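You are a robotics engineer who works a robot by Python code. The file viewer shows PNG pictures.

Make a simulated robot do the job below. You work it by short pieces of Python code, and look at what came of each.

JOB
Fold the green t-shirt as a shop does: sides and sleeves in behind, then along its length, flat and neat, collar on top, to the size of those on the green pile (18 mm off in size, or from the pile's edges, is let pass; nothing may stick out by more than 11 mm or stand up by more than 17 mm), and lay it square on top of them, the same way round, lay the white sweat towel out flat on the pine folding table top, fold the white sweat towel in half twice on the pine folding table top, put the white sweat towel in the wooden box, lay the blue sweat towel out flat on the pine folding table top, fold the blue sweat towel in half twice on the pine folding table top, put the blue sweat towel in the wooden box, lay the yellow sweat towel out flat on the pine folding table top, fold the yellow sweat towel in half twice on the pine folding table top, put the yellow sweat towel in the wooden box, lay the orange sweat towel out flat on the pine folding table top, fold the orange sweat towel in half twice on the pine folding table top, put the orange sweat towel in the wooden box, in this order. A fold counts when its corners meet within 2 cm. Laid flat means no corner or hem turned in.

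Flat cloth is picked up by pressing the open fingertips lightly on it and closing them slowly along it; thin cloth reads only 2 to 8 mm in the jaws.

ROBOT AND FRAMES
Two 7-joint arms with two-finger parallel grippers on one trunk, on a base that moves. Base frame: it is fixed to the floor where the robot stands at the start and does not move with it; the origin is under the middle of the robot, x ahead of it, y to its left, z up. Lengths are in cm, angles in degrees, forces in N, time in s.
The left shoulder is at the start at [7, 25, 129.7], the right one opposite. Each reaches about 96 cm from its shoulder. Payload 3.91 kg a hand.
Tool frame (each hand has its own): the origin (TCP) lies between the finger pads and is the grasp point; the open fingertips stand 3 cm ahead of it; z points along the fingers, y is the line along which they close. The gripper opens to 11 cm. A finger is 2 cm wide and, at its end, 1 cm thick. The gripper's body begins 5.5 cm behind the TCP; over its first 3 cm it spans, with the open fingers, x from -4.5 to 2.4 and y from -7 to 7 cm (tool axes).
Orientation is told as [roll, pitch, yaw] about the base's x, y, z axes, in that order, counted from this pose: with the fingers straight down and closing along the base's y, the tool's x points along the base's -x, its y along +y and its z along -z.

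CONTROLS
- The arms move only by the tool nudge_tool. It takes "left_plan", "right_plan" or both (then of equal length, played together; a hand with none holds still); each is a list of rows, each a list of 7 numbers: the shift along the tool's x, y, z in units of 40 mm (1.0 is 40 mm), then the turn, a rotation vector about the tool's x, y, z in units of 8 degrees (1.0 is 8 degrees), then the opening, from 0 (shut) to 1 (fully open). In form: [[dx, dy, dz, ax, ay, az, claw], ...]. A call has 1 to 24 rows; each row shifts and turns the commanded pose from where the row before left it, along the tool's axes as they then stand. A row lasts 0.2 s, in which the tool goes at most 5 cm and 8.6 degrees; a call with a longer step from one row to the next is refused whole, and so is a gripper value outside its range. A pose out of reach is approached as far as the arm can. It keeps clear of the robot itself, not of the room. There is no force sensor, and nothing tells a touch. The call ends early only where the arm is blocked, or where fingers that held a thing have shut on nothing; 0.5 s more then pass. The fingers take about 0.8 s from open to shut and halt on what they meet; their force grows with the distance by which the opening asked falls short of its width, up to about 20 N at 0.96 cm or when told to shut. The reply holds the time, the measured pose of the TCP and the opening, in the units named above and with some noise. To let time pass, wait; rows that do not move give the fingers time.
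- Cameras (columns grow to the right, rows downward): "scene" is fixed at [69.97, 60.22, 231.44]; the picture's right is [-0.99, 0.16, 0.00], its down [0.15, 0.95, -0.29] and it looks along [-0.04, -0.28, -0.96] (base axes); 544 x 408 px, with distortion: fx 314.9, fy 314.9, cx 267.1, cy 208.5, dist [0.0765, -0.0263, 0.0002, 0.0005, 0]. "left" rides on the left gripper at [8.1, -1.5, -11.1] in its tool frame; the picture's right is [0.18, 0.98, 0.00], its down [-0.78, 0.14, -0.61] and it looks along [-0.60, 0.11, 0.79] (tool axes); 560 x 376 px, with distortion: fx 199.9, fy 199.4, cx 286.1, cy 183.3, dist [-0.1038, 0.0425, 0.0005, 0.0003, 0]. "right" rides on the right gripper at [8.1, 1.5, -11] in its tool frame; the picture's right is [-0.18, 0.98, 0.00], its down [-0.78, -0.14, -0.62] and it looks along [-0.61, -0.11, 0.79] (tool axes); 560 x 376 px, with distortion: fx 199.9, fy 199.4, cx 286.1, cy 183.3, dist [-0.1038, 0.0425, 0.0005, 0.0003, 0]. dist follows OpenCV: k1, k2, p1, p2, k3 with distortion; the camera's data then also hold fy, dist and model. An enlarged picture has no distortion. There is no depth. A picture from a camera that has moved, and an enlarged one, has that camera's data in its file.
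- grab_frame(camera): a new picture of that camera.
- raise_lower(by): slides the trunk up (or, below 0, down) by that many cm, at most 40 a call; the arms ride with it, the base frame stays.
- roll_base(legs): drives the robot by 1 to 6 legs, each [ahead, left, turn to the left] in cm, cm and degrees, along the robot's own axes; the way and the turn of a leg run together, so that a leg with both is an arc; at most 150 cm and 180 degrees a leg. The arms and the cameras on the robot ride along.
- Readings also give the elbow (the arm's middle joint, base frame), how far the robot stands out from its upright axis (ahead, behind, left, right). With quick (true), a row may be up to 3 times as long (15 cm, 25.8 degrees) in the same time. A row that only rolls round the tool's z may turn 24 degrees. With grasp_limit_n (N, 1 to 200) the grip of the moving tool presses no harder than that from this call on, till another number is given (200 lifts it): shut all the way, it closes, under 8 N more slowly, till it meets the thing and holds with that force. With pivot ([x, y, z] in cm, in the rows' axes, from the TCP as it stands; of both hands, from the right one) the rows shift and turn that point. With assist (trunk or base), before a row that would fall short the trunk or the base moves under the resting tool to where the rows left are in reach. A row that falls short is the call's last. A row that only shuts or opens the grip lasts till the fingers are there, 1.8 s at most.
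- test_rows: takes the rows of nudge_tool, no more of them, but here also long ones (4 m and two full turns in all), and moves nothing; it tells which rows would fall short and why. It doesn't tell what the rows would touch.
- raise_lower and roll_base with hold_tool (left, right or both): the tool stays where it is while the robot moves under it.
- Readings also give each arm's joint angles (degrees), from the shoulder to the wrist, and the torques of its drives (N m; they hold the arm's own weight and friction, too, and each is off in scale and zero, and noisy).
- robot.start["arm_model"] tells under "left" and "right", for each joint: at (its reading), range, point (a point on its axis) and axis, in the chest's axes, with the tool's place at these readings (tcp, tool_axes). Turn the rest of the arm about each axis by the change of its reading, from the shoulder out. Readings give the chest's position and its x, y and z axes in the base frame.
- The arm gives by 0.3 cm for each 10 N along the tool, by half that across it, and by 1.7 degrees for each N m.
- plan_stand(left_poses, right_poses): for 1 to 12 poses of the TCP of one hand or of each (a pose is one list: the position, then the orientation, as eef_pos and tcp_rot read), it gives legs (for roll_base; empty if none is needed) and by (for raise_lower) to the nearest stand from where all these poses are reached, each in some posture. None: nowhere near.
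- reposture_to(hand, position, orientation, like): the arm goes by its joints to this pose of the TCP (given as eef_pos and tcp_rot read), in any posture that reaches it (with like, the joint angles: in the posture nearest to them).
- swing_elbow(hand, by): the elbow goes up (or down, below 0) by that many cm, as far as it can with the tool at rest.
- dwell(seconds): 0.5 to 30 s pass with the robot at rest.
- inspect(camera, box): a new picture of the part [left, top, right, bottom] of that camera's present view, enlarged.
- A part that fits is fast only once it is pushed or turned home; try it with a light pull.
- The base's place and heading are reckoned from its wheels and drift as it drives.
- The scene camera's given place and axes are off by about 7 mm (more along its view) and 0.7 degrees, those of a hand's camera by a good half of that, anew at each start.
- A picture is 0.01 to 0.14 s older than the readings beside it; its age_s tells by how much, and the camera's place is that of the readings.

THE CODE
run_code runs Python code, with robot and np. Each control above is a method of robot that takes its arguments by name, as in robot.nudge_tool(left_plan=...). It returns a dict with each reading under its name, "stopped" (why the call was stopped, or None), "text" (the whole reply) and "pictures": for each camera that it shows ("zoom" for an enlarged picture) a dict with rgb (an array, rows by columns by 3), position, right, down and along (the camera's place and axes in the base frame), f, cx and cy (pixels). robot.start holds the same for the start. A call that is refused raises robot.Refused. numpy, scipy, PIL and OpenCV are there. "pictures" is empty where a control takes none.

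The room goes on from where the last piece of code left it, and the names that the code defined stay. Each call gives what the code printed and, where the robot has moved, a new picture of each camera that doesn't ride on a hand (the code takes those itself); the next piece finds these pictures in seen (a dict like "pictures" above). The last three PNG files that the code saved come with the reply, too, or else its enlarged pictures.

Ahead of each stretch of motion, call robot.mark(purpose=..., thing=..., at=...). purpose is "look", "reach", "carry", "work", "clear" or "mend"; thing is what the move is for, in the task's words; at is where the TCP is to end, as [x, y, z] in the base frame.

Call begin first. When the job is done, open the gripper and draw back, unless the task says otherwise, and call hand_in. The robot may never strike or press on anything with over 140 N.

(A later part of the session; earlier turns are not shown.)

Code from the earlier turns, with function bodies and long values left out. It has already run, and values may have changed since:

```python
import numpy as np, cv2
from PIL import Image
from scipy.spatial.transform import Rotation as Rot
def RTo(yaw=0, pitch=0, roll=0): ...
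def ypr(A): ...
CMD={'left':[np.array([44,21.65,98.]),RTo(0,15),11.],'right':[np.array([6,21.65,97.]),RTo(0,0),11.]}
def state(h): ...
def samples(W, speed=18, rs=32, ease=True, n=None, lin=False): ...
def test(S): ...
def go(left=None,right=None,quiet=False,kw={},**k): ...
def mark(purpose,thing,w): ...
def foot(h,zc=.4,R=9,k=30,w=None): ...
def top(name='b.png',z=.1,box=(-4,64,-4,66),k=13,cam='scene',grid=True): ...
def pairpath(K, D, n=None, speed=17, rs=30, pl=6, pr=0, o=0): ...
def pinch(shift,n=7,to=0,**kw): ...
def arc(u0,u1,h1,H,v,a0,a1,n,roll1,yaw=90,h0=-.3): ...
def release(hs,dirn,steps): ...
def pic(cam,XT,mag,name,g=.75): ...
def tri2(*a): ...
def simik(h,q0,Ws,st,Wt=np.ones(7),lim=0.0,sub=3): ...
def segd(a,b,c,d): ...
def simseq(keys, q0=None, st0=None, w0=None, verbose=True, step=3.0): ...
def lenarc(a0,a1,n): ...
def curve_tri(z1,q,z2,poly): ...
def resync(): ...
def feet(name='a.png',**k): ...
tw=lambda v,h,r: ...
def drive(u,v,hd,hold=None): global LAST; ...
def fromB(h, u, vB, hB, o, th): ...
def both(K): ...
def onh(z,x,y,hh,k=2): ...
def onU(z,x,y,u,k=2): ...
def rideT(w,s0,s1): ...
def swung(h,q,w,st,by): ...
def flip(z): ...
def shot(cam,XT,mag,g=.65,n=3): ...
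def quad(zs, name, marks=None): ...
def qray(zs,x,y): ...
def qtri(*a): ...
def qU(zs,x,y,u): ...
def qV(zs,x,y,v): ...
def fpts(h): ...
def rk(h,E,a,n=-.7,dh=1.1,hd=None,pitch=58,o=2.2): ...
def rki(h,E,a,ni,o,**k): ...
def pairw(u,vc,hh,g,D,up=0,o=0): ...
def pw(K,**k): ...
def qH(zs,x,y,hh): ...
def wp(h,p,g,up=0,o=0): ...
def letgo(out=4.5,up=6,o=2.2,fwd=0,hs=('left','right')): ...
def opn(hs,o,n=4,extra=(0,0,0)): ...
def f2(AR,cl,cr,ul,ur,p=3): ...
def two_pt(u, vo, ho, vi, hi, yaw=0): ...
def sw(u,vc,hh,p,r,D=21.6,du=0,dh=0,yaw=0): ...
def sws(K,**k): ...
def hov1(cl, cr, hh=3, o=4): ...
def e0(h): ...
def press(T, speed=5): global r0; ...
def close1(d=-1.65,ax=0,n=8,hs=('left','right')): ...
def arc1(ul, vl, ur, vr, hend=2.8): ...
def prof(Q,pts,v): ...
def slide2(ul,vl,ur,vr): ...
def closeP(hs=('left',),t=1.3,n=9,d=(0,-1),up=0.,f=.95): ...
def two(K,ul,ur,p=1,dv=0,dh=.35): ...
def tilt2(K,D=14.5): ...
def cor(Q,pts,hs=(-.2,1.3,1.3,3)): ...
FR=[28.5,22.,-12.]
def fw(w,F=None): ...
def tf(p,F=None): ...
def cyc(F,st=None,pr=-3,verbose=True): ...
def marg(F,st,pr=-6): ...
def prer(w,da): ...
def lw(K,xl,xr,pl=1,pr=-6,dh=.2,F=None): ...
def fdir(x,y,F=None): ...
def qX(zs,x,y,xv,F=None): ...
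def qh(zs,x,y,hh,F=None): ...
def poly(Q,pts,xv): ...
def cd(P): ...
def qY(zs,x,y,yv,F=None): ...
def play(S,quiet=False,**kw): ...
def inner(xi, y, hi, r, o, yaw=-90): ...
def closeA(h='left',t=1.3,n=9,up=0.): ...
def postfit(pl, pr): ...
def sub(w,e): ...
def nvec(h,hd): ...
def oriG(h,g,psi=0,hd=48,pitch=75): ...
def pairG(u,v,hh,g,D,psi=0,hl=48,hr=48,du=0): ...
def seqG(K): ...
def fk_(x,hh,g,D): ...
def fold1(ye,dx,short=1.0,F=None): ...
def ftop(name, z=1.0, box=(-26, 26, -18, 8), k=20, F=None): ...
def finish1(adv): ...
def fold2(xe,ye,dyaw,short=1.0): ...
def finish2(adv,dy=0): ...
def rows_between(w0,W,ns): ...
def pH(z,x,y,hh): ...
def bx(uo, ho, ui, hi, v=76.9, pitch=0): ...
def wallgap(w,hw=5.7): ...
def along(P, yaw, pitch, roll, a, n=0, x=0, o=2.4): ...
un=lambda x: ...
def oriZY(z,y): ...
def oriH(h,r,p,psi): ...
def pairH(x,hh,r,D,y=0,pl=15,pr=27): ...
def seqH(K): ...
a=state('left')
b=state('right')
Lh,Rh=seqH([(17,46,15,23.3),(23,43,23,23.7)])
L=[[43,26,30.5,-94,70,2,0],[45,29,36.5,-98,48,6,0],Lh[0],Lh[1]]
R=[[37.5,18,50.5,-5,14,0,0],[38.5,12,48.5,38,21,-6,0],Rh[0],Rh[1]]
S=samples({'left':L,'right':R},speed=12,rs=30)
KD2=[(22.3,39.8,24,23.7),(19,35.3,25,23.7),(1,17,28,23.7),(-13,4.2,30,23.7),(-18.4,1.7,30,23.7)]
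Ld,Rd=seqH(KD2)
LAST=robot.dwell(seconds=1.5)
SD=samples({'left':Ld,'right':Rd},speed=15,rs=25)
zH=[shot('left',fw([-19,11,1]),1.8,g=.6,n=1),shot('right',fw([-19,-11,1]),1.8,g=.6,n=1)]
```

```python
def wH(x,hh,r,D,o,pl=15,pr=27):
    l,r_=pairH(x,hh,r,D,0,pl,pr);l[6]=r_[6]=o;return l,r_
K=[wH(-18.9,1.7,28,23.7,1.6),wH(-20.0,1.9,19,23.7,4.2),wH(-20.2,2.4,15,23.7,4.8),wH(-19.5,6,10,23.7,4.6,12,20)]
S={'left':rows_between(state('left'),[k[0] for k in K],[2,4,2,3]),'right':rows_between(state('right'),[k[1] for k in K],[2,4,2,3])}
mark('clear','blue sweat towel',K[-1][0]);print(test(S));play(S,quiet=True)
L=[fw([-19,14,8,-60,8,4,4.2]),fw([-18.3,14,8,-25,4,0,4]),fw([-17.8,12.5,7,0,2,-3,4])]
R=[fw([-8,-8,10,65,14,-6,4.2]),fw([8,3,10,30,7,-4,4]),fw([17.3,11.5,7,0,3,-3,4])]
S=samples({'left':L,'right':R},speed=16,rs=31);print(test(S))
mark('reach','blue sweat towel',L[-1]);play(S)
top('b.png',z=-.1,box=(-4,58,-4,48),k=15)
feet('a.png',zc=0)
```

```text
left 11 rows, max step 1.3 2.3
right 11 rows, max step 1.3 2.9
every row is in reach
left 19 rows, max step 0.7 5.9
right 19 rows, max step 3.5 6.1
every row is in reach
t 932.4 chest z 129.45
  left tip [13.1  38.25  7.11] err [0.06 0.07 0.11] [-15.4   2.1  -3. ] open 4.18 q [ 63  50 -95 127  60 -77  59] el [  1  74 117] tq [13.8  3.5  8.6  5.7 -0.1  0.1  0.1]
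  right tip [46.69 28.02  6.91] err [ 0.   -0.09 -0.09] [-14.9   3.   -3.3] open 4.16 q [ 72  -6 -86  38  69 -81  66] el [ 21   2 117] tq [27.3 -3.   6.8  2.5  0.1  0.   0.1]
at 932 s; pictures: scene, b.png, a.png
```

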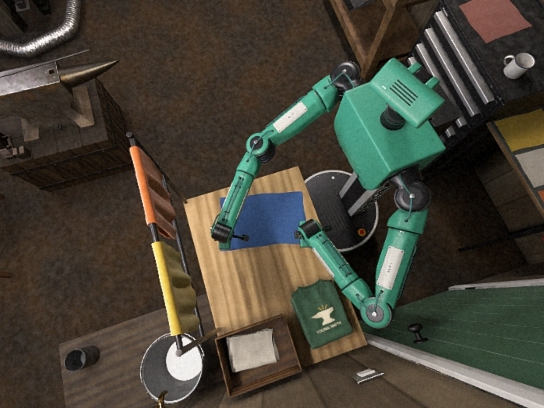

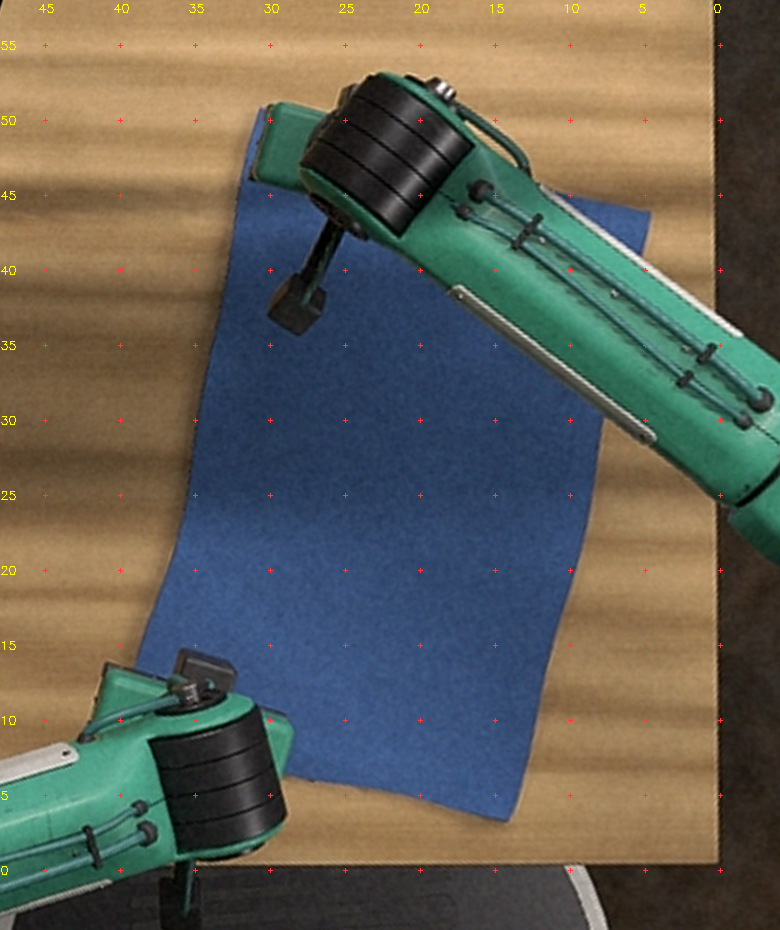

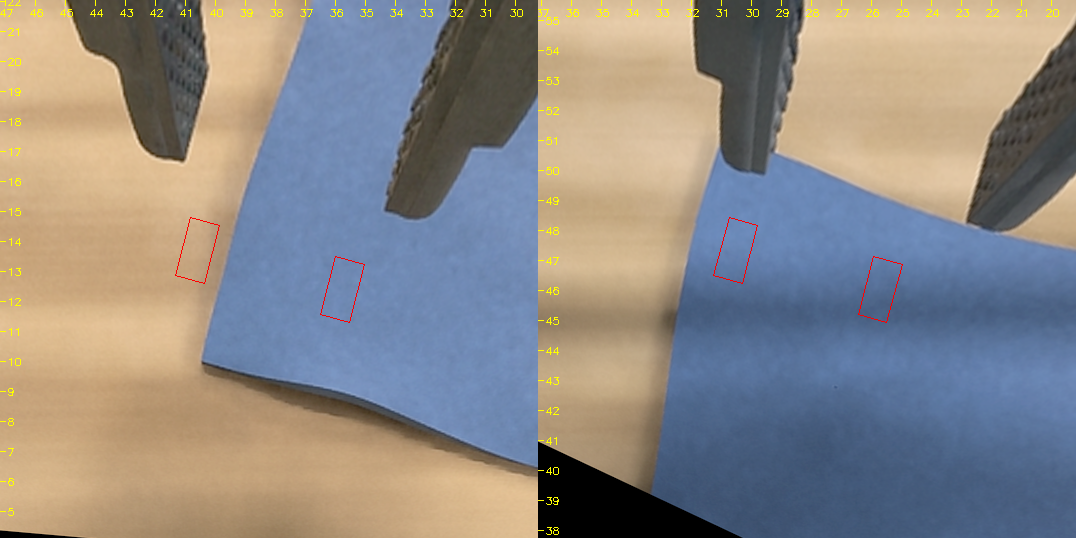

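```python
import linecache
ks=sorted([k for k in linecache.cache if k.startswith('code')],key=lambda k:int(k[4:]))
TL=fw([-17.95,12.04,-.24,0,2,-3,4]);TR=fw([17.5,13.45,-.33,0,4,-3,4])
L=[fw([-17.95,12.04,2,0,2,-3,4])];R=[fw([17.5,13.45,2,0,4,-3,4])]
S=samples({'left':L+[TL],'right':R+[TR]},speed=6);print(test(S))
go(left=L,right=R,speed=7,quiet=True)
feet('a.png',zc=0)
```

```text
left 9 rows, max step 1.1 0.0
right 9 rows, max step 1.2 0.3
right hand would fall short: row 7, 8 (row 7: joint 2 at its end (1 is at the shoulder); short by 1.2 cm and 0.0 degrees; the last pose is in reach with the trunk moved by -5.0 cm; with assist the robot looks for a place from which the rows are in reach)
at 934 s; pictures: scene, a.png
```

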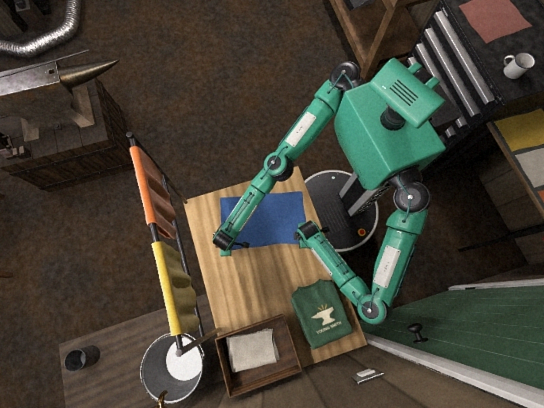

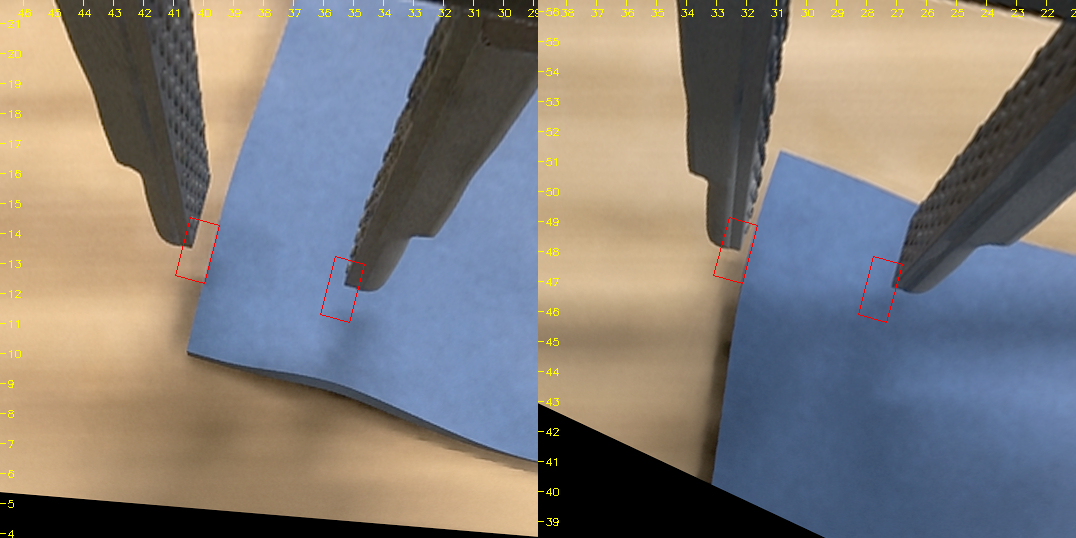

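```python
for p in (6,8,10):
    TR=fw([17.5,13.55,-.33-.13+np.sin(np.radians(p))-.05,0,p,-3,4])
    print(p,test(samples({'right':[TR]},speed=6))[-150:])
print(LAST['right_joint angles'])
```

```text
right 5 rows, max step 0.9 0.7
6  and 1.0 degrees; the last pose is in reach with the trunk moved by -5.0 cm; with assist the robot looks for a place from which the rows are in reach)
right 4 rows, max step 0.9 1.5
8 every row is in reach
right 4 rows, max step 0.9 2.3
10 every row is in reach
[68.8, -21.3, -84.4, 7.9, 68.7, -72.5, 52.8]
at 934 s; pictures: scene
```

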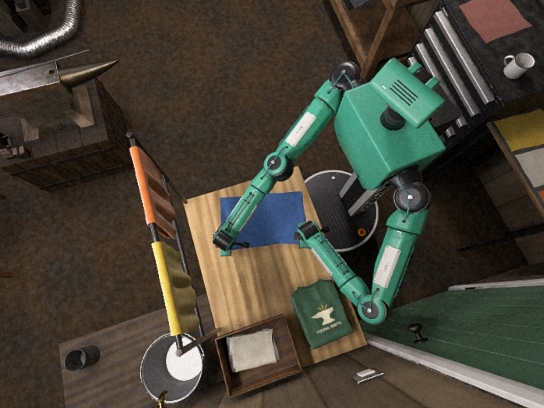

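```python
mark('work','blue sweat towel',fw([-18.5,-9.6,1.5,0,2,36,0]))
press({'left':fw([-17.95,12.15,-.24,0,2,-3,4]),'right':fw([17.5,13.55,-.19,0,11,-3,4])})
closeP(('left','right'),t=.35,n=9,d=fdir(0,-1),up=.1,f=.92)
zs=[shot('left',fw([-18.5,10,1]),2.8,g=.7,n=1),shot('right',fw([18,11.5,1]),2.8,g=.8,n=1)]
Q=quad(zs,'b.png');print([tf(state(h)) for h in('left','right')])
```

```text
{'left': (5.2, [12.8, 37.82, -0.29]), 'right': (1.9, [47.29, 29.98, -0.32])}
{'left': (0.68, 4.2), 'right': (0.51, -0.1)}
[array([-17.98,  10.37,  -0.39]), array([17.36, 11.78, -0.11])]
at 943 s; pictures: scene, b.png
```

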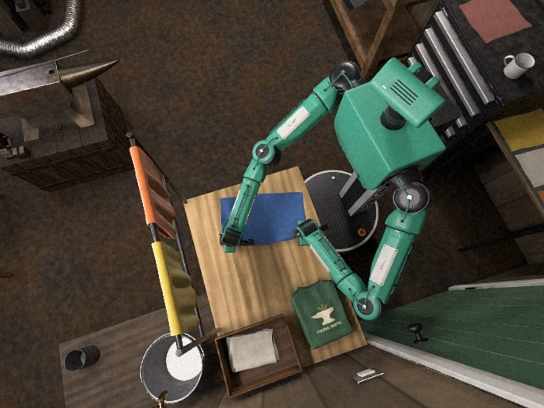

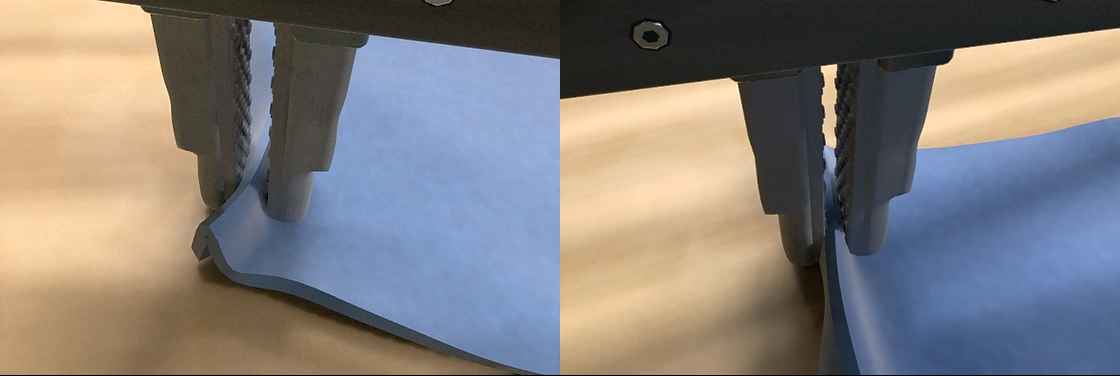

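```python
def fold1(ye,dx,short=1.0,F=None):
    W={}
    for h,p in(('left',2),('right',3)):
        a=tf(state(h),F);e=ye[h];c=(a[1]+e)/2;p0=state(h)[4]
        W[h]=[fw([a[0]+dx[h]*k,y,hh+(.1 if h=='right' else 0),0,p0+(p-p0)*k,r,0],F) for y,hh,r,k in((a[1]-.6,2.2,-2,0),(c+5.5,5.8,3,.2),(c+.8,7.0,13,.5),(c-3.8,5.2,26,.8),(e+short+1.6,3.1,34,.97),(e+short,1.9,36,1))]
    return W
YE={'left':-9.55,'right':-8.2}
W=fold1(YE,{'left':-.5,'right':-.7})
S=samples(W,speed=10,rs=20);t=test(S);assert 'every row' in t,t
play(S,quiet=True)
ftop('a.png',z=.7)
zs=[shot('left',fw([-22,-7,1]),2.2,g=.7,n=1),shot('right',fw([17,-5,1]),1.8,g=.8,n=1)];Q=quad(zs,'b.png')
```

```text
left 16 rows, max step 2.2 4.1
right 16 rows, max step 2.2 4.2
at 948 s; pictures: scene, a.png, b.png
```

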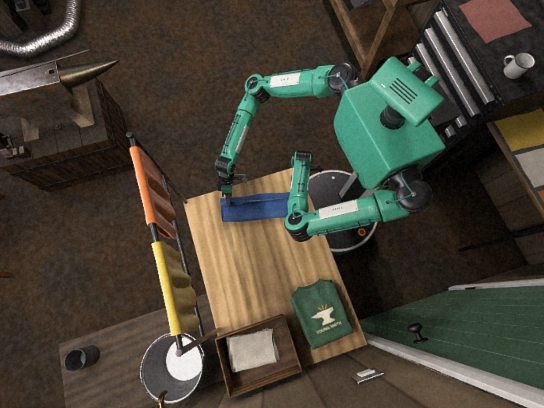

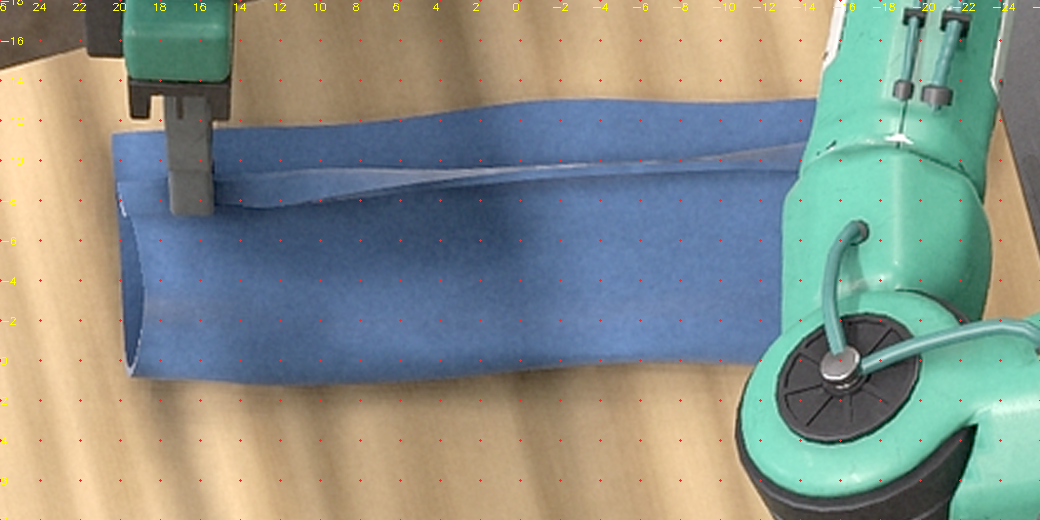

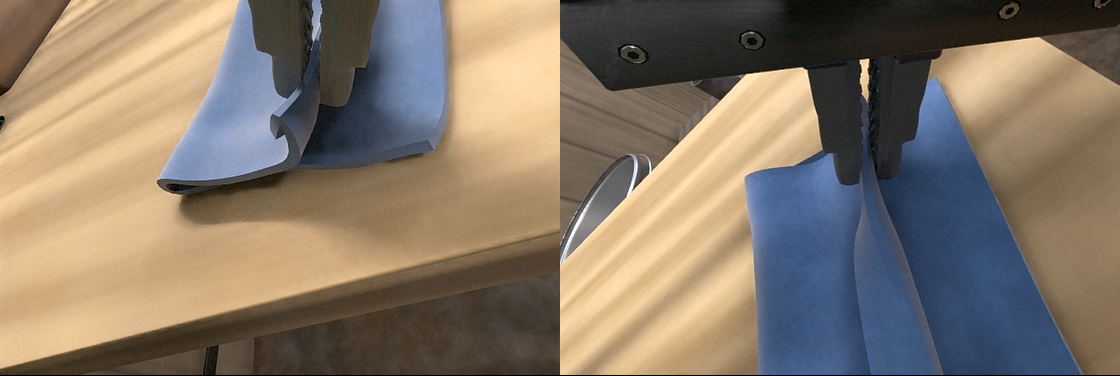

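```python
ap=qh(Q,157,182,.7);bc=qh(Q,436,150,-.3);print('near',ap,bc,'target apex',bc[1]+26.8/2-.5,'advance',2*(ap[1]-(bc[1]+26.8/2-.5)))
ap=qh(Q,745,176,.7);bc=qh(Q,936,77,-.2);print('far',ap,bc,'target apex',bc[1]+26.9/2-.5,'advance',2*(ap[1]-(bc[1]+26.9/2-.5)))
print([tf(state(h)) for h in('left','right')])
print('near top corner',[qh(Q,277,128,h) for h in (2.5,3.5,4.5)])
```

```text
near [-21.85   1.27   0.7 ] [-20.8  -12.55  -0.3 ] target apex 0.34999999999999964 advance 1.8400000000000007
far [21.25  3.31  0.7 ] [ 20.89 -11.54  -0.2 ] target apex 1.4100000000000001 advance 3.8
[array([-18.48,  -8.55,   1.9 ]), array([16.66, -7.2 ,  2.  ])]
near top corner [array([-20.86,  -7.73,   2.5 ]), array([-21.48,  -8.75,   3.5 ]), array([-22.1 ,  -9.76,   4.5 ])]
at 948 s; pictures: none, as the robot has not moved
```

```python
finish1({'left':1.1,'right':.5})
R=[fw([18,-8,7,55,2,10,3.5]),fw([18.6,-5.3,4,90,1,3,3.8])]
mark('reach','blue sweat towel',R[-1]);go(right=R,speed=8,rs=30)
ftop('a.png',z=.3)
zs=[shot('left',fw([-21.5,-8,1]),2.4,g=.7,n=2),shot('right',fw([20,-7,1]),1.8,g=.8,n=2),shot('left',fw([-21.5,-13,.5]),6,g=.7,n=2),shot('right',fw([20.5,-11.5,.5]),4.5,g=.8,n=2)];Q=quad(zs,'b.png')
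```

```text
t 956.7 chest z 129.53
  left tip [ 5.53 13.35  8.38] err [-0.08  0.14  0.13] [-15.1   1.8  14.8] open 2.86 q [  70   -3 -108  113   66  -98  101] el [ 17  42 116] tq [14.2 -3.3  9.5  4.8 -0.  -0.2  0. ]
  right tip [43.57 11.52  3.83] err [-0.02 -0.05 -0.17] [74.9  1.1  3.1] open 3.56 q [ 70  21 -91  66  79 -75 -23] el [ 21 -16 117] tq [26.1 -0.   9.2  2.   0.2  0.1  0.1]
at 957 s; pictures: scene, a.png, b.png
```

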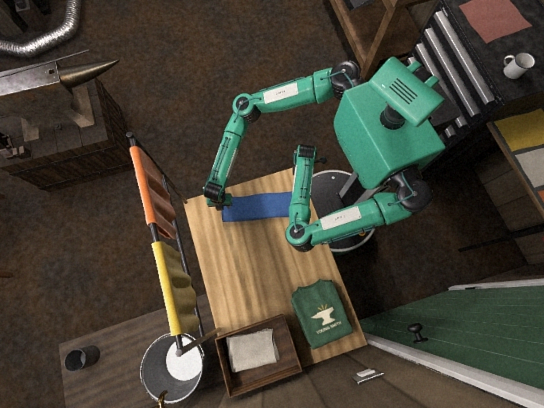

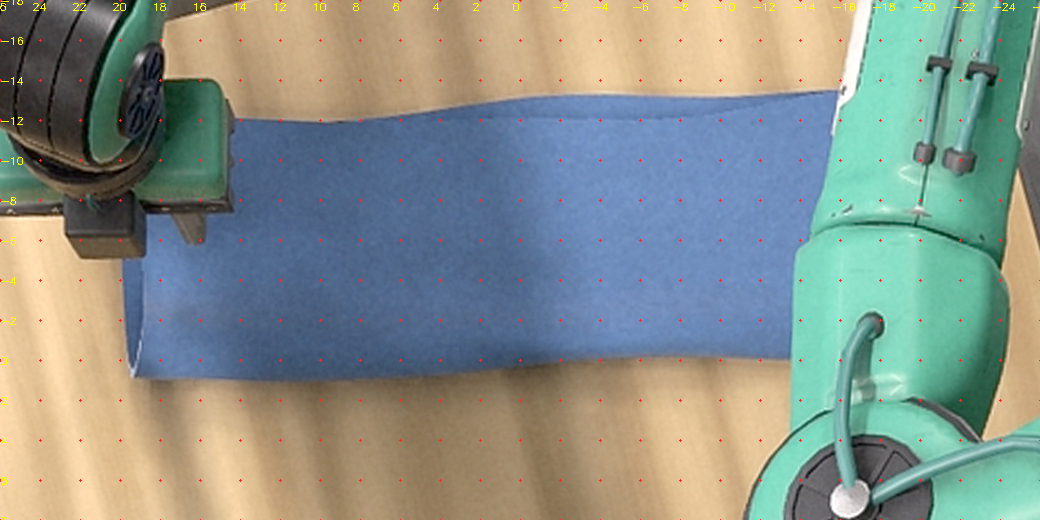

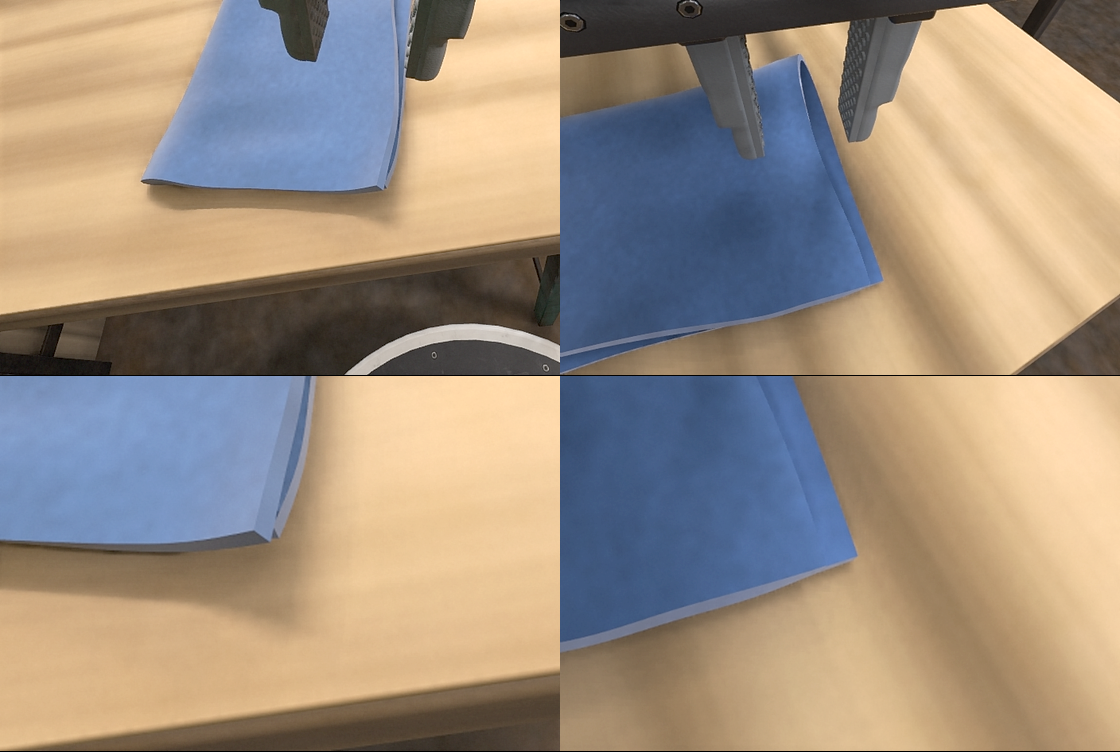

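```python
for hh in (-.2,.5,1.2): print(hh,'near: bottom',qh(Q,275,537,hh),'top',qh(Q,262,537,hh+.4),'nose',qh(Q,141,182,hh+.5))
print('far: bottom',qh(Q,857,556,-.1),'top',qh(Q,826,562,.3),'nose end',qh(Q,801,56,1.2),qh(Q,801,56,1.8),'hem mid bottom',qh(Q,841,170,-.1),'top',qh(Q,830,170,.5))
Image.fromarray(foot('right',zc=0,R=9)).save('a.png')
```

```text
-0.2 near: bottom [-21.04 -12.78  -0.2 ] top [-21.18 -12.64   0.2 ] nose [-22.5    0.27   0.3 ]
0.5 near: bottom [-21.24 -12.97   0.5 ] top [-21.38 -12.83   0.9 ] nose [-22.64  -0.35   1.  ]
1.2 near: bottom [-21.44 -13.15   1.2 ] top [-21.58 -13.02   1.6 ] nose [-22.8   -0.96   1.7 ]
far: bottom [ 21.05 -11.56  -0.1 ] top [ 20.39 -11.58   0.3 ] nose end [19.73  1.75  1.2 ] [19.67  1.19  1.8 ] hem mid bottom [20.52 -6.07 -0.1 ] top [19.85 -6.19  0.5 ]
at 957 s; pictures: a.png
```

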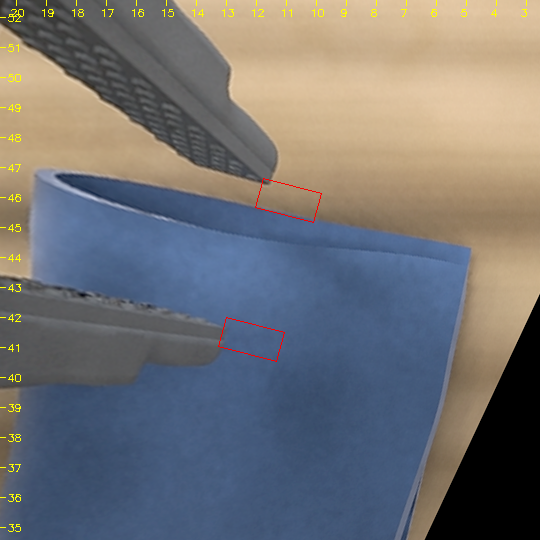

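```python
mark('work','blue sweat towel',fw([-18.4,-7.6,2,97,1,-33,0]))
press({'right':fw([18.9,-5.3,-.33,93,1,3,3.8])})
closeP(('right',),t=.7,n=9,d=fdir(-1,-.05),up=.1,f=.92)
zs=[shot('right',fw([17.5,-8,1]),2.2,g=.8,n=1)];print(tf(state('right')))
assert LAST['right_opening']>.6
def fold2(xe,ye,dyaw,short=1.0):
    a=tf(state('right'));c=(a[0]+xe)/2;dy=ye-a[1];y0=state('right')[3]-FR[2]
    R=[fw([x,a[1]+dy*k,hh,y0+dyaw*k,1,r,0]) for x,hh,r,k in((a[0]-.5,2.5,3,0),(a[0]-4.6,8.3,0,.1),(c+6,12.6,-8,.35),(c-.6,13.3,-17,.6),(c-8.7,8.6,-28,.85),(xe+short+2.6,4.4,-33,1),(xe+short,2.6,-33,1))]
    L=[fw([-19,-12,9,-10,3,14,3.2]),fw([-18.6,-4,11,-35,6,12,3.4]),fw([-18.3,3,12,-60,9,11,3.6]),fw([-18,8,12,-78,12,10,3.8]),fw([-18,10,11.5,-88,14,10,4]),fw([-18,10,11,-90,14,10,4]),fw([-18,10,11,-90,14,10,4])]
    return dict(left=L,right=R)
S=samples(fold2(-18.3,-7.6,7),speed=11,rs=30);t=test(S);assert 'every row' in t,t
play(S)
zs+=[shot('right',fw([-17,-10,2]),1.5,g=.8,n=1),shot('left',fw([-14,-3,2]),2,g=.8,n=1),shot('left',fw([-20,-7,2]),4,g=.8,n=1)];Q=quad(zs,'b.png');ftop('a.png',z=1.2,box=(-26,4,-18,4),k=30)
```

```text
{'right': (4.6, [43.82, 11.54, -0.12])}
{'right': (0.77, 6.9)}
[17.48 -5.32 -0.19]
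left 25 rows, max step 2.2 6.7
right 25 rows, max step 2.4 3.1
t 972.7 chest z 129.49
  left tip [12.2  35.86 11.11] err [0.02 0.06 0.1 ] [-105.3   14.3    9.8] open 4.07 q [  91   51 -125  133   61  -49  -19] el [  3  75 129] tq [13.7 -0.4  8.6  4.1 -0.1  0.5  0. ]
  right tip [ 8.31 18.57  2.67] err [ 0.   -0.06  0.07] [ 84.8   0.8 -32.7] open 0.29 q [  59   11 -119  123   21 -105   43] el [ 18 -10 108] tq [14.8 -2.   7.   6.  -0.3 -0.4  0.1]
at 973 s; pictures: scene, b.png, a.png
```

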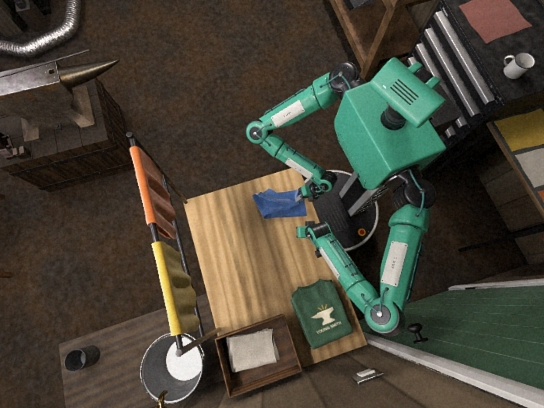

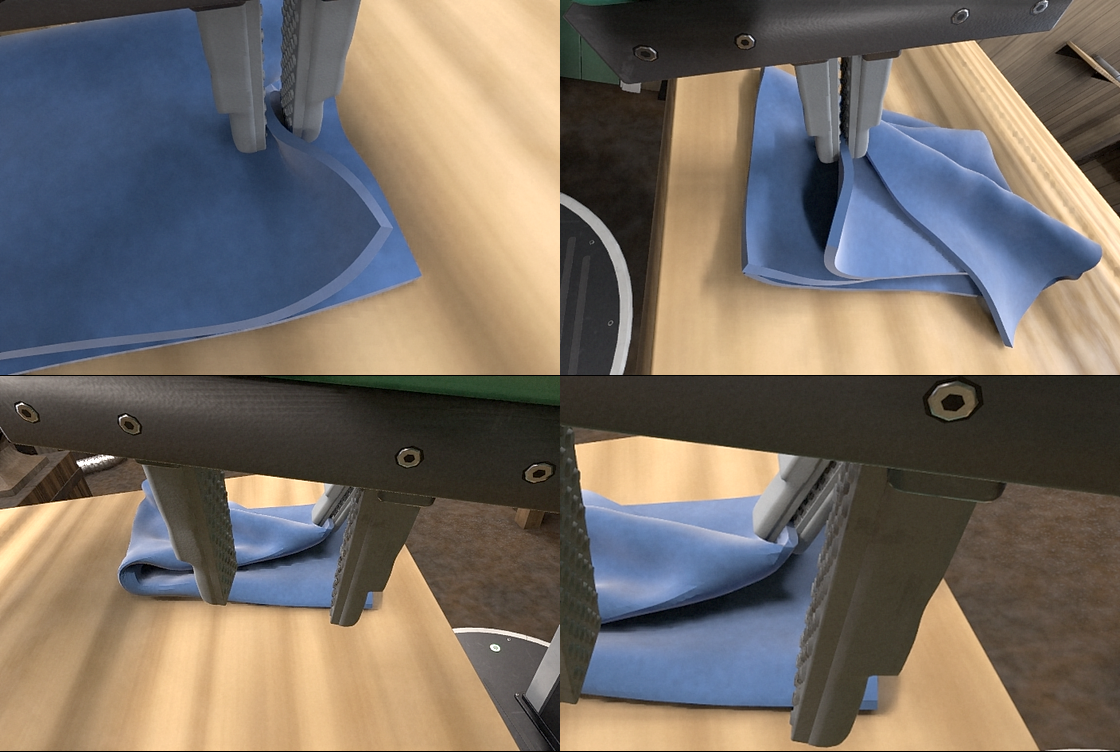

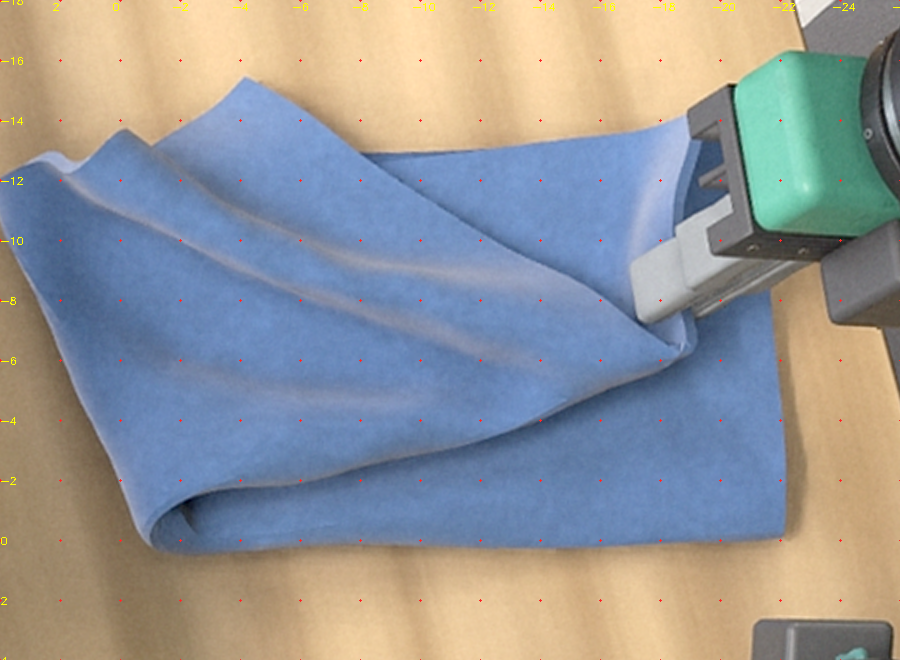

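```python
a=state('right')
R=[[11,18.2,10,85,2,-26,0],[20,17.5,27,85,5,-14,0],[30,17,43,85,8,-5,0],[36,17,51,85,10,0,0]]
L=[[14,39,14,-104,18,9,4],[21,43,22,-100,32,6,4],[29,45,32,-93,52,2,4],[34,45,38,-88,66,0,4]]
S=samples({'left':L,'right':R},speed=15,rs=24);t=test(S);print(t[:300]);assert 'every row' in t
mark('mend','blue sweat towel',R[-1]);play(S)
LAST=robot.dwell(seconds=2.0)
zF=[shot('left',[36,19,33],1.5,g=.6,n=1),shot('right',[36,19,35],1.3,g=.6,n=1),shot('scene',[36,19,34],6,g=.6,n=1),shot('left',[36,22,33],3,g=.6,n=1)]
quad(zF,'a.png')
```

```text
left 22 rows, max step 2.1 4.1
right 22 rows, max step 3.0 2.5
every row is in reach
t 978.2 chest z 129.42
  left tip [33.98 44.99 37.97] err [-0.01 -0.01 -0.02] [-88.8  65.8   0.5] open 4.07 q [ 88  60 -89  89 153 -67 -80] el [ -2  78 129] tq [17.3  0.7 11.6  0.7  0.9  0.3  0. ]
  right tip [36.06 16.91 50.93] err [ 0.07 -0.08 -0.06] [84.7  9.8  0.3] open 0.29 q [ 105   24  -76   84  105 -102  -14] el [ 21 -19 140] tq [24.1 -0.4 10.4 -1.7  0.3  0.2  0.1]
at 982 s; pictures: scene, a.png
```

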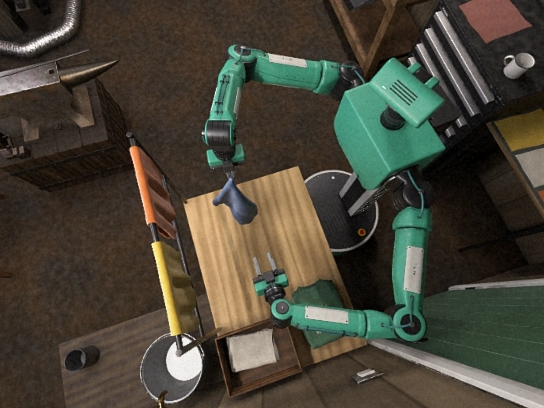

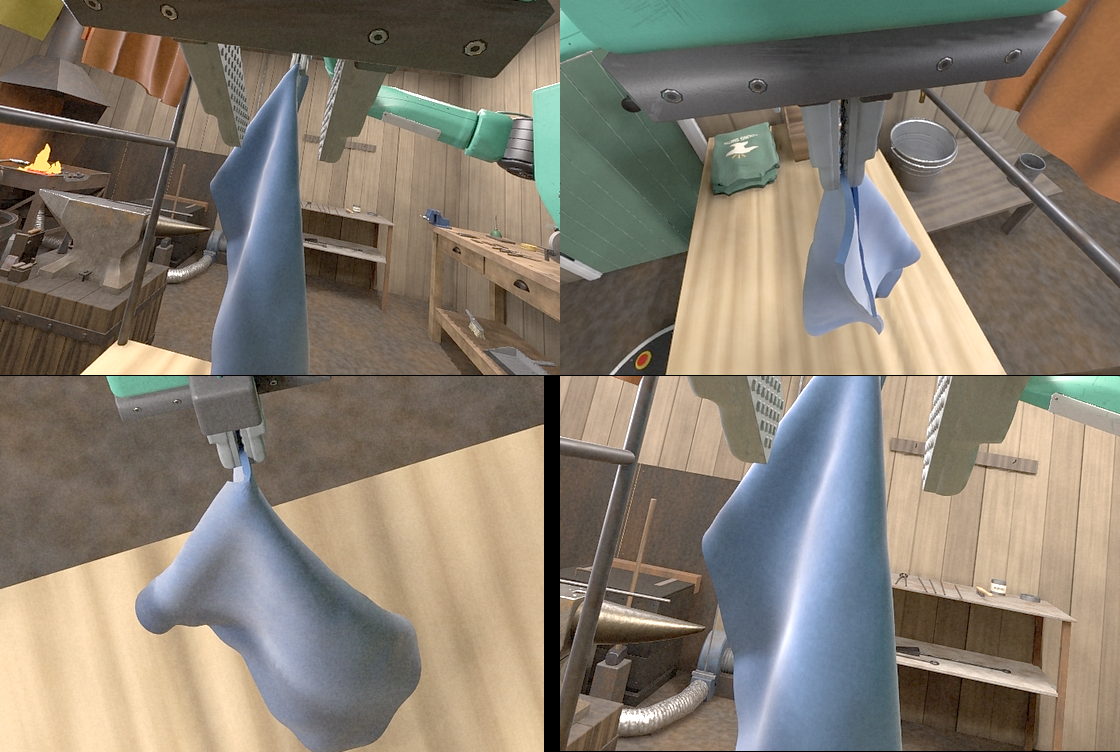

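```python
zG=[shot('right',[37,14,38],2.8,g=.55,n=1),shot('right',[39,15,33],5,g=.55,n=1),shot('scene',[39,16,36],11,g=.55,n=1),shot('left',[39,16,33],4,g=.55,n=1)]
quad(zG,'a.png')
```

```text
at 986 s; pictures: a.png
```

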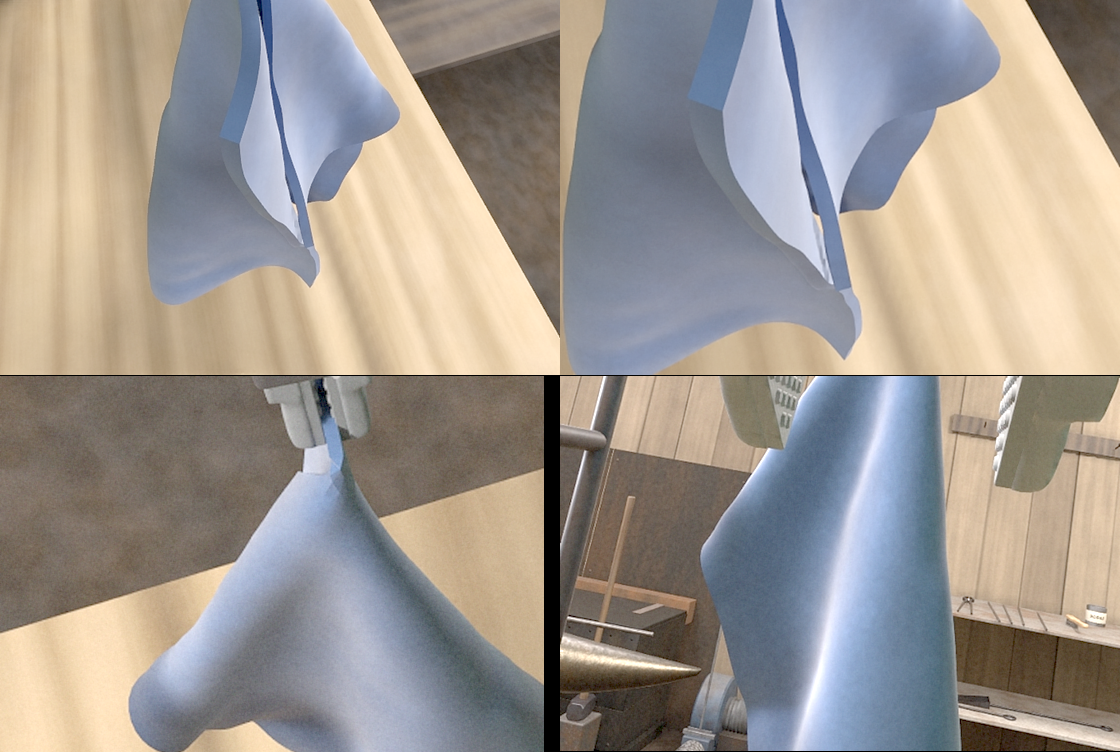

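```python
print(LAST['text'][LAST['text'].find('right joints allow'):][:80])
R=[[35,18,51,160,4,-2,0],[33,19,51,236,-6,0,0]]
L=[[35,43,37,-96,70,0,3.5],[37,40,35.5,-104,74,0,3.2]]
S=samples({'left':L,'right':R},speed=15,rs=31);t=test(S);print(t[:400]);assert 'every row' in t
play(S)
LAST=robot.dwell(seconds=2.0)
zF=[shot('left',[34,21,35],2.0,g=.6,n=1),shot('right',[34,21,35],2.8,g=.6,n=1),shot('scene',[34,21,36],9,g=.6,n=1),shot('left',[34,22,32],4.5,g=.6,n=1)]
quad(zF,'a.png')
```

```text
]
left 28 rows, max step 0.4 0.7
right 28 rows, max step 0.2 6.0
every row is in reach
t 992.3 chest z 129.48
  left tip [36.97 39.97 35.51] err [-0.03 -0.03 -0.01] [-103.9   74.3   -0.2] open 3.17 q [ 69  42 -64  71 146 -87 -84] el [  6  71 120] tq [21.   4.2 11.1  3.8  1.2  0.1  0.1]
  right tip [33.02 18.96 50.94] err [ 0.03 -0.03 -0.05] [-124.    -5.7   -0.2] open 0.29 q [ 110   22  -82   88  107 -100 -160] el [ 21 -17 143] tq [22.4  0.5 10.1 -3.3  0.1  0.2 -0.1]
at 995 s; pictures: scene, a.png
```

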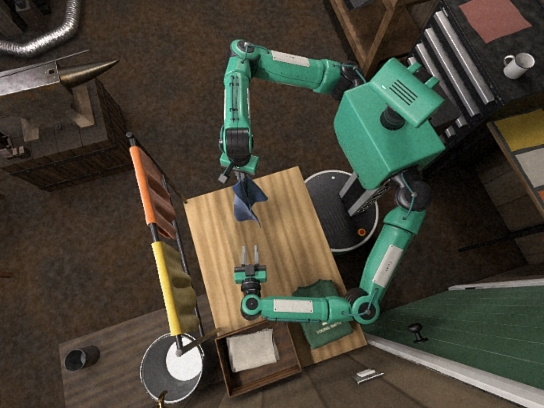

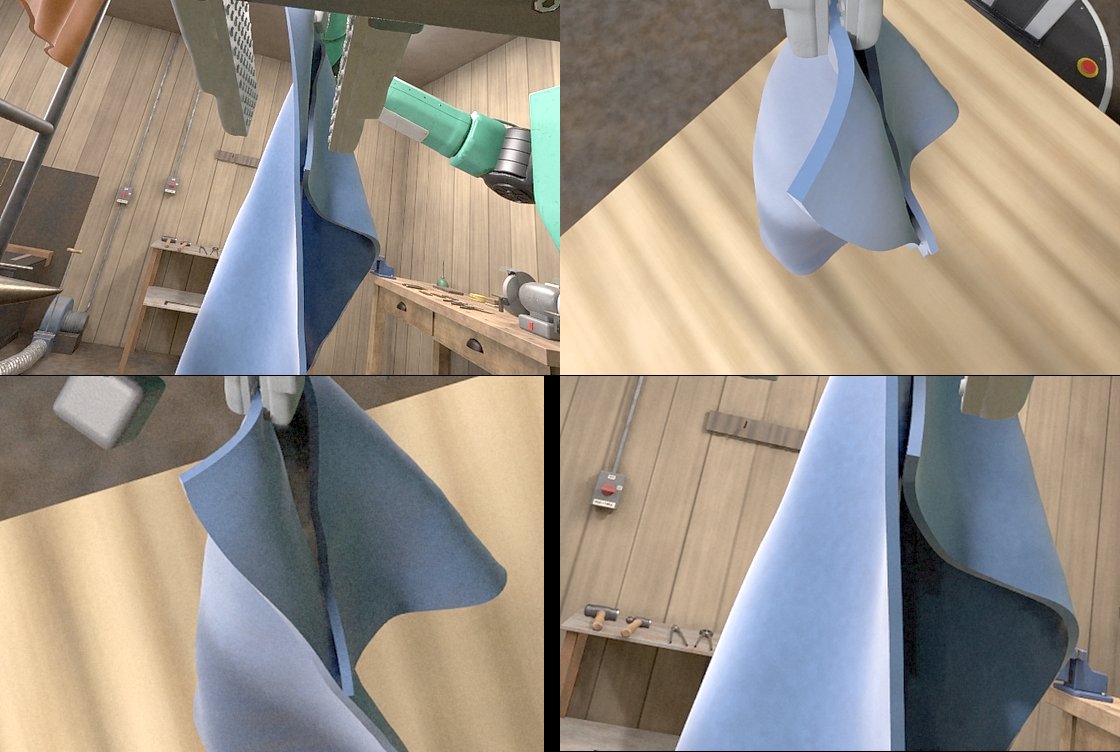

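```python
B,e=qtri((zF,(914,456)),(zF,(347,694)));print('corner',B,e)
def curvetri(zs,p,curve):
    best=None
    c=np.array(curve,float);t=np.linspace(0,len(c)-1,300);cc=np.stack([np.interp(t,np.arange(len(c)),c[:,i]) for i in (0,1)],1)
    for q in cc:
        X,e=qtri((zs,p),(zs,(int(q[0]),int(q[1]))))
        if best is None or e[0]<best[1]: best=(X,e[0])
    return best
edge=[(181,482),(205,535),(245,590),(290,632),(325,672),(352,712),(375,748)]
for p in ((891,400),(892,456),(893,520),(894,600)): print(p,curvetri(zF,p,edge))
hem=[(312,440),(316,520),(325,580),(335,630),(347,694)]
for p in ((918,400),(921,380)): print('hem',p,curvetri(zF,p,hem))
le=[(352,692),(358,665),(375,635),(400,615),(450,610),(495,598)]
for p in ((910,490),(925,535),(950,562),(1030,593)): print('long',p,curvetri(zF,p,le))
```

```text
corner [32.63 26.37 35.57] [0.07 0.07]
(891, 400) (array([33.57, 24.95, 37.58]), np.float64(0.01))
(892, 456) (array([33.21, 25.08, 35.58]), np.float64(0.01))
(893, 520) (array([32.85, 25.36, 33.41]), np.float64(0.0))
(894, 600) (array([32.46, 25.72, 30.89]), np.float64(0.0))
hem (918, 400) (array([32.26, 23.66, 38.05]), np.float64(0.0))
hem (921, 380) (array([32.28, 23.73, 38.83]), np.float64(0.0))
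long (910, 490) (array([32.43, 26.01, 34.46]), np.float64(0.14))
long (925, 535) (array([31.37, 24.31, 33.18]), np.float64(0.01))
long (950, 562) (array([29.94, 23.07, 32.48]), np.float64(0.0))
long (1030, 593) (array([26.7 , 23.07, 31.96]), np.float64(0.01))
at 995 s; pictures: none, as the robot has not moved
```

```python
B=np.array([32.6,26.4,35.55])
w1=along(B,-106,84,0,-2.5,-1.0,0,2.6)
mark('mend','blue sweat towel',along(B,-106,84,0,2.6,-2.5,0,2.6))
S=samples({'left':[w1]},speed=8,rs=20);print(test(S));play(S)
zH=[shot('left',B,4,g=.55,n=1),shot('scene',B,14,g=.55,n=1),shot('right',B,4,g=.55,n=1),shot('left',B,4,g=.55,n=1)]
quad(zH,'a.png')
```

```text
left 10 rows, max step 1.6 1.4
every row is in reach
t 997.4 chest z 129.49
  left tip [32.28 29.02 35.92] err [-0.03 -0.05  0.1 ] [-108.7   84.2    2.3] open 2.55 q [ 59  37 -57  84 146 -75 -79] el [  6  68 114] tq [19.9  4.1 11.   4.9  1.1  0.3  0. ]
  right tip [33.   18.88 50.97] err [ 0.02 -0.11 -0.02] [-124.1   -5.7   -0.2] open 0.29 q [ 110   22  -82   88  107 -100 -160] el [ 21 -17 143] tq [23.2  0.4 10.3 -3.2  0.1  0.2  0. ]
at 998 s; pictures: scene, a.png
```

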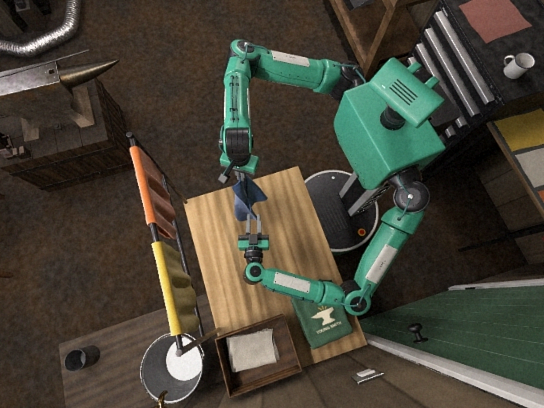

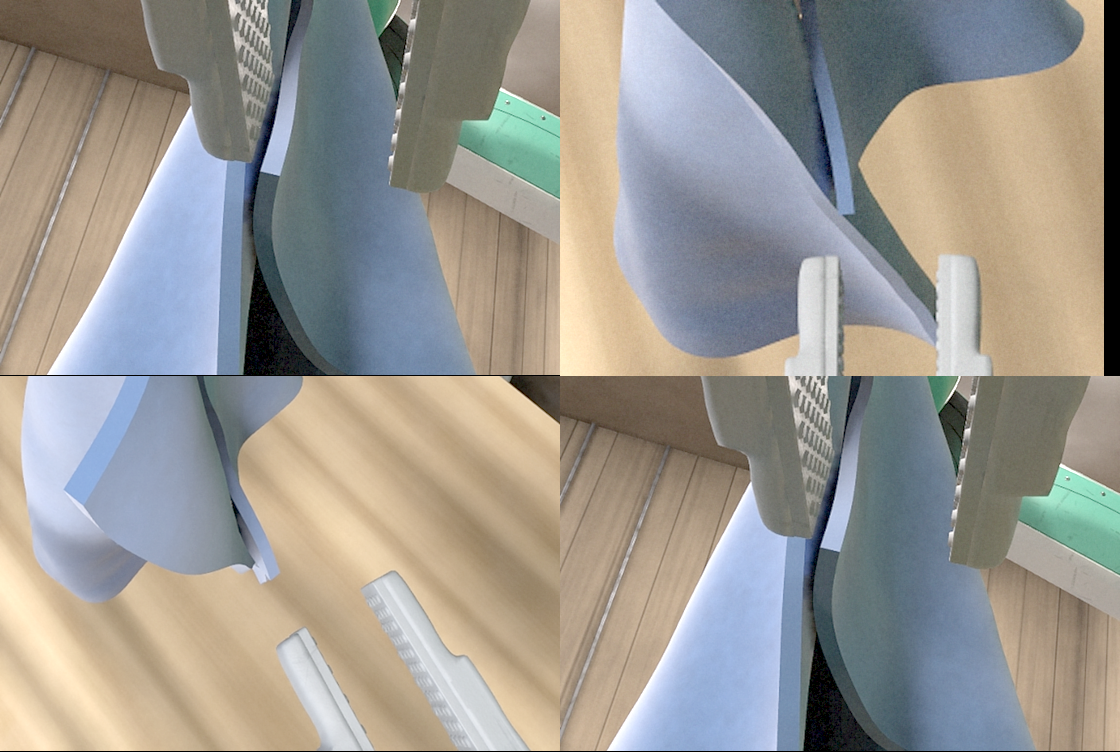

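```python
w0=state('left');A=CMD['left'][1];zz=A[:,2];ny=A[:,1]*np.sign(A[0,1])
def rel(a,n,dh=0,o=None):
    w=w0.copy();w[:3]+=a*zz+n*ny+[0,0,dh]
    if o is not None: w[6]=o
    return w
play({'left':rows_between(w0,[rel(1.0,.4),rel(2.25,.45),rel(2.35,-.4),rel(2.5,-1.4)],[2,2,2,2])})
B=np.array([32,26.5,35.6])
zH=[shot('left',B,4,g=.55,n=1),shot('scene',B,14,g=.55,n=1),shot('right',B,4,g=.55,n=1)]
quad(zH,'a.png')
```

```text
t 999.5 chest z 129.5
  left tip [30.2  26.97 35.68] err [-0.08 -0.1   0.12] [-108.4   84.2    2.1] open 2.55 q [ 58  38 -57  89 145 -71 -78] el [  5  68 113] tq [18.6  4.  10.9  5.6  1.   0.4  0.1]
  right tip [32.98 18.87 50.98] err [ 0.   -0.12 -0.01] [-124.1   -5.7   -0.2] open 0.29 q [ 110   22  -82   88  107 -100 -160] el [ 21 -17 143] tq [23.1 -0.2  9.8 -3.2 -0.   0.2 -0. ]
at 1000 s; pictures: scene, a.png
```

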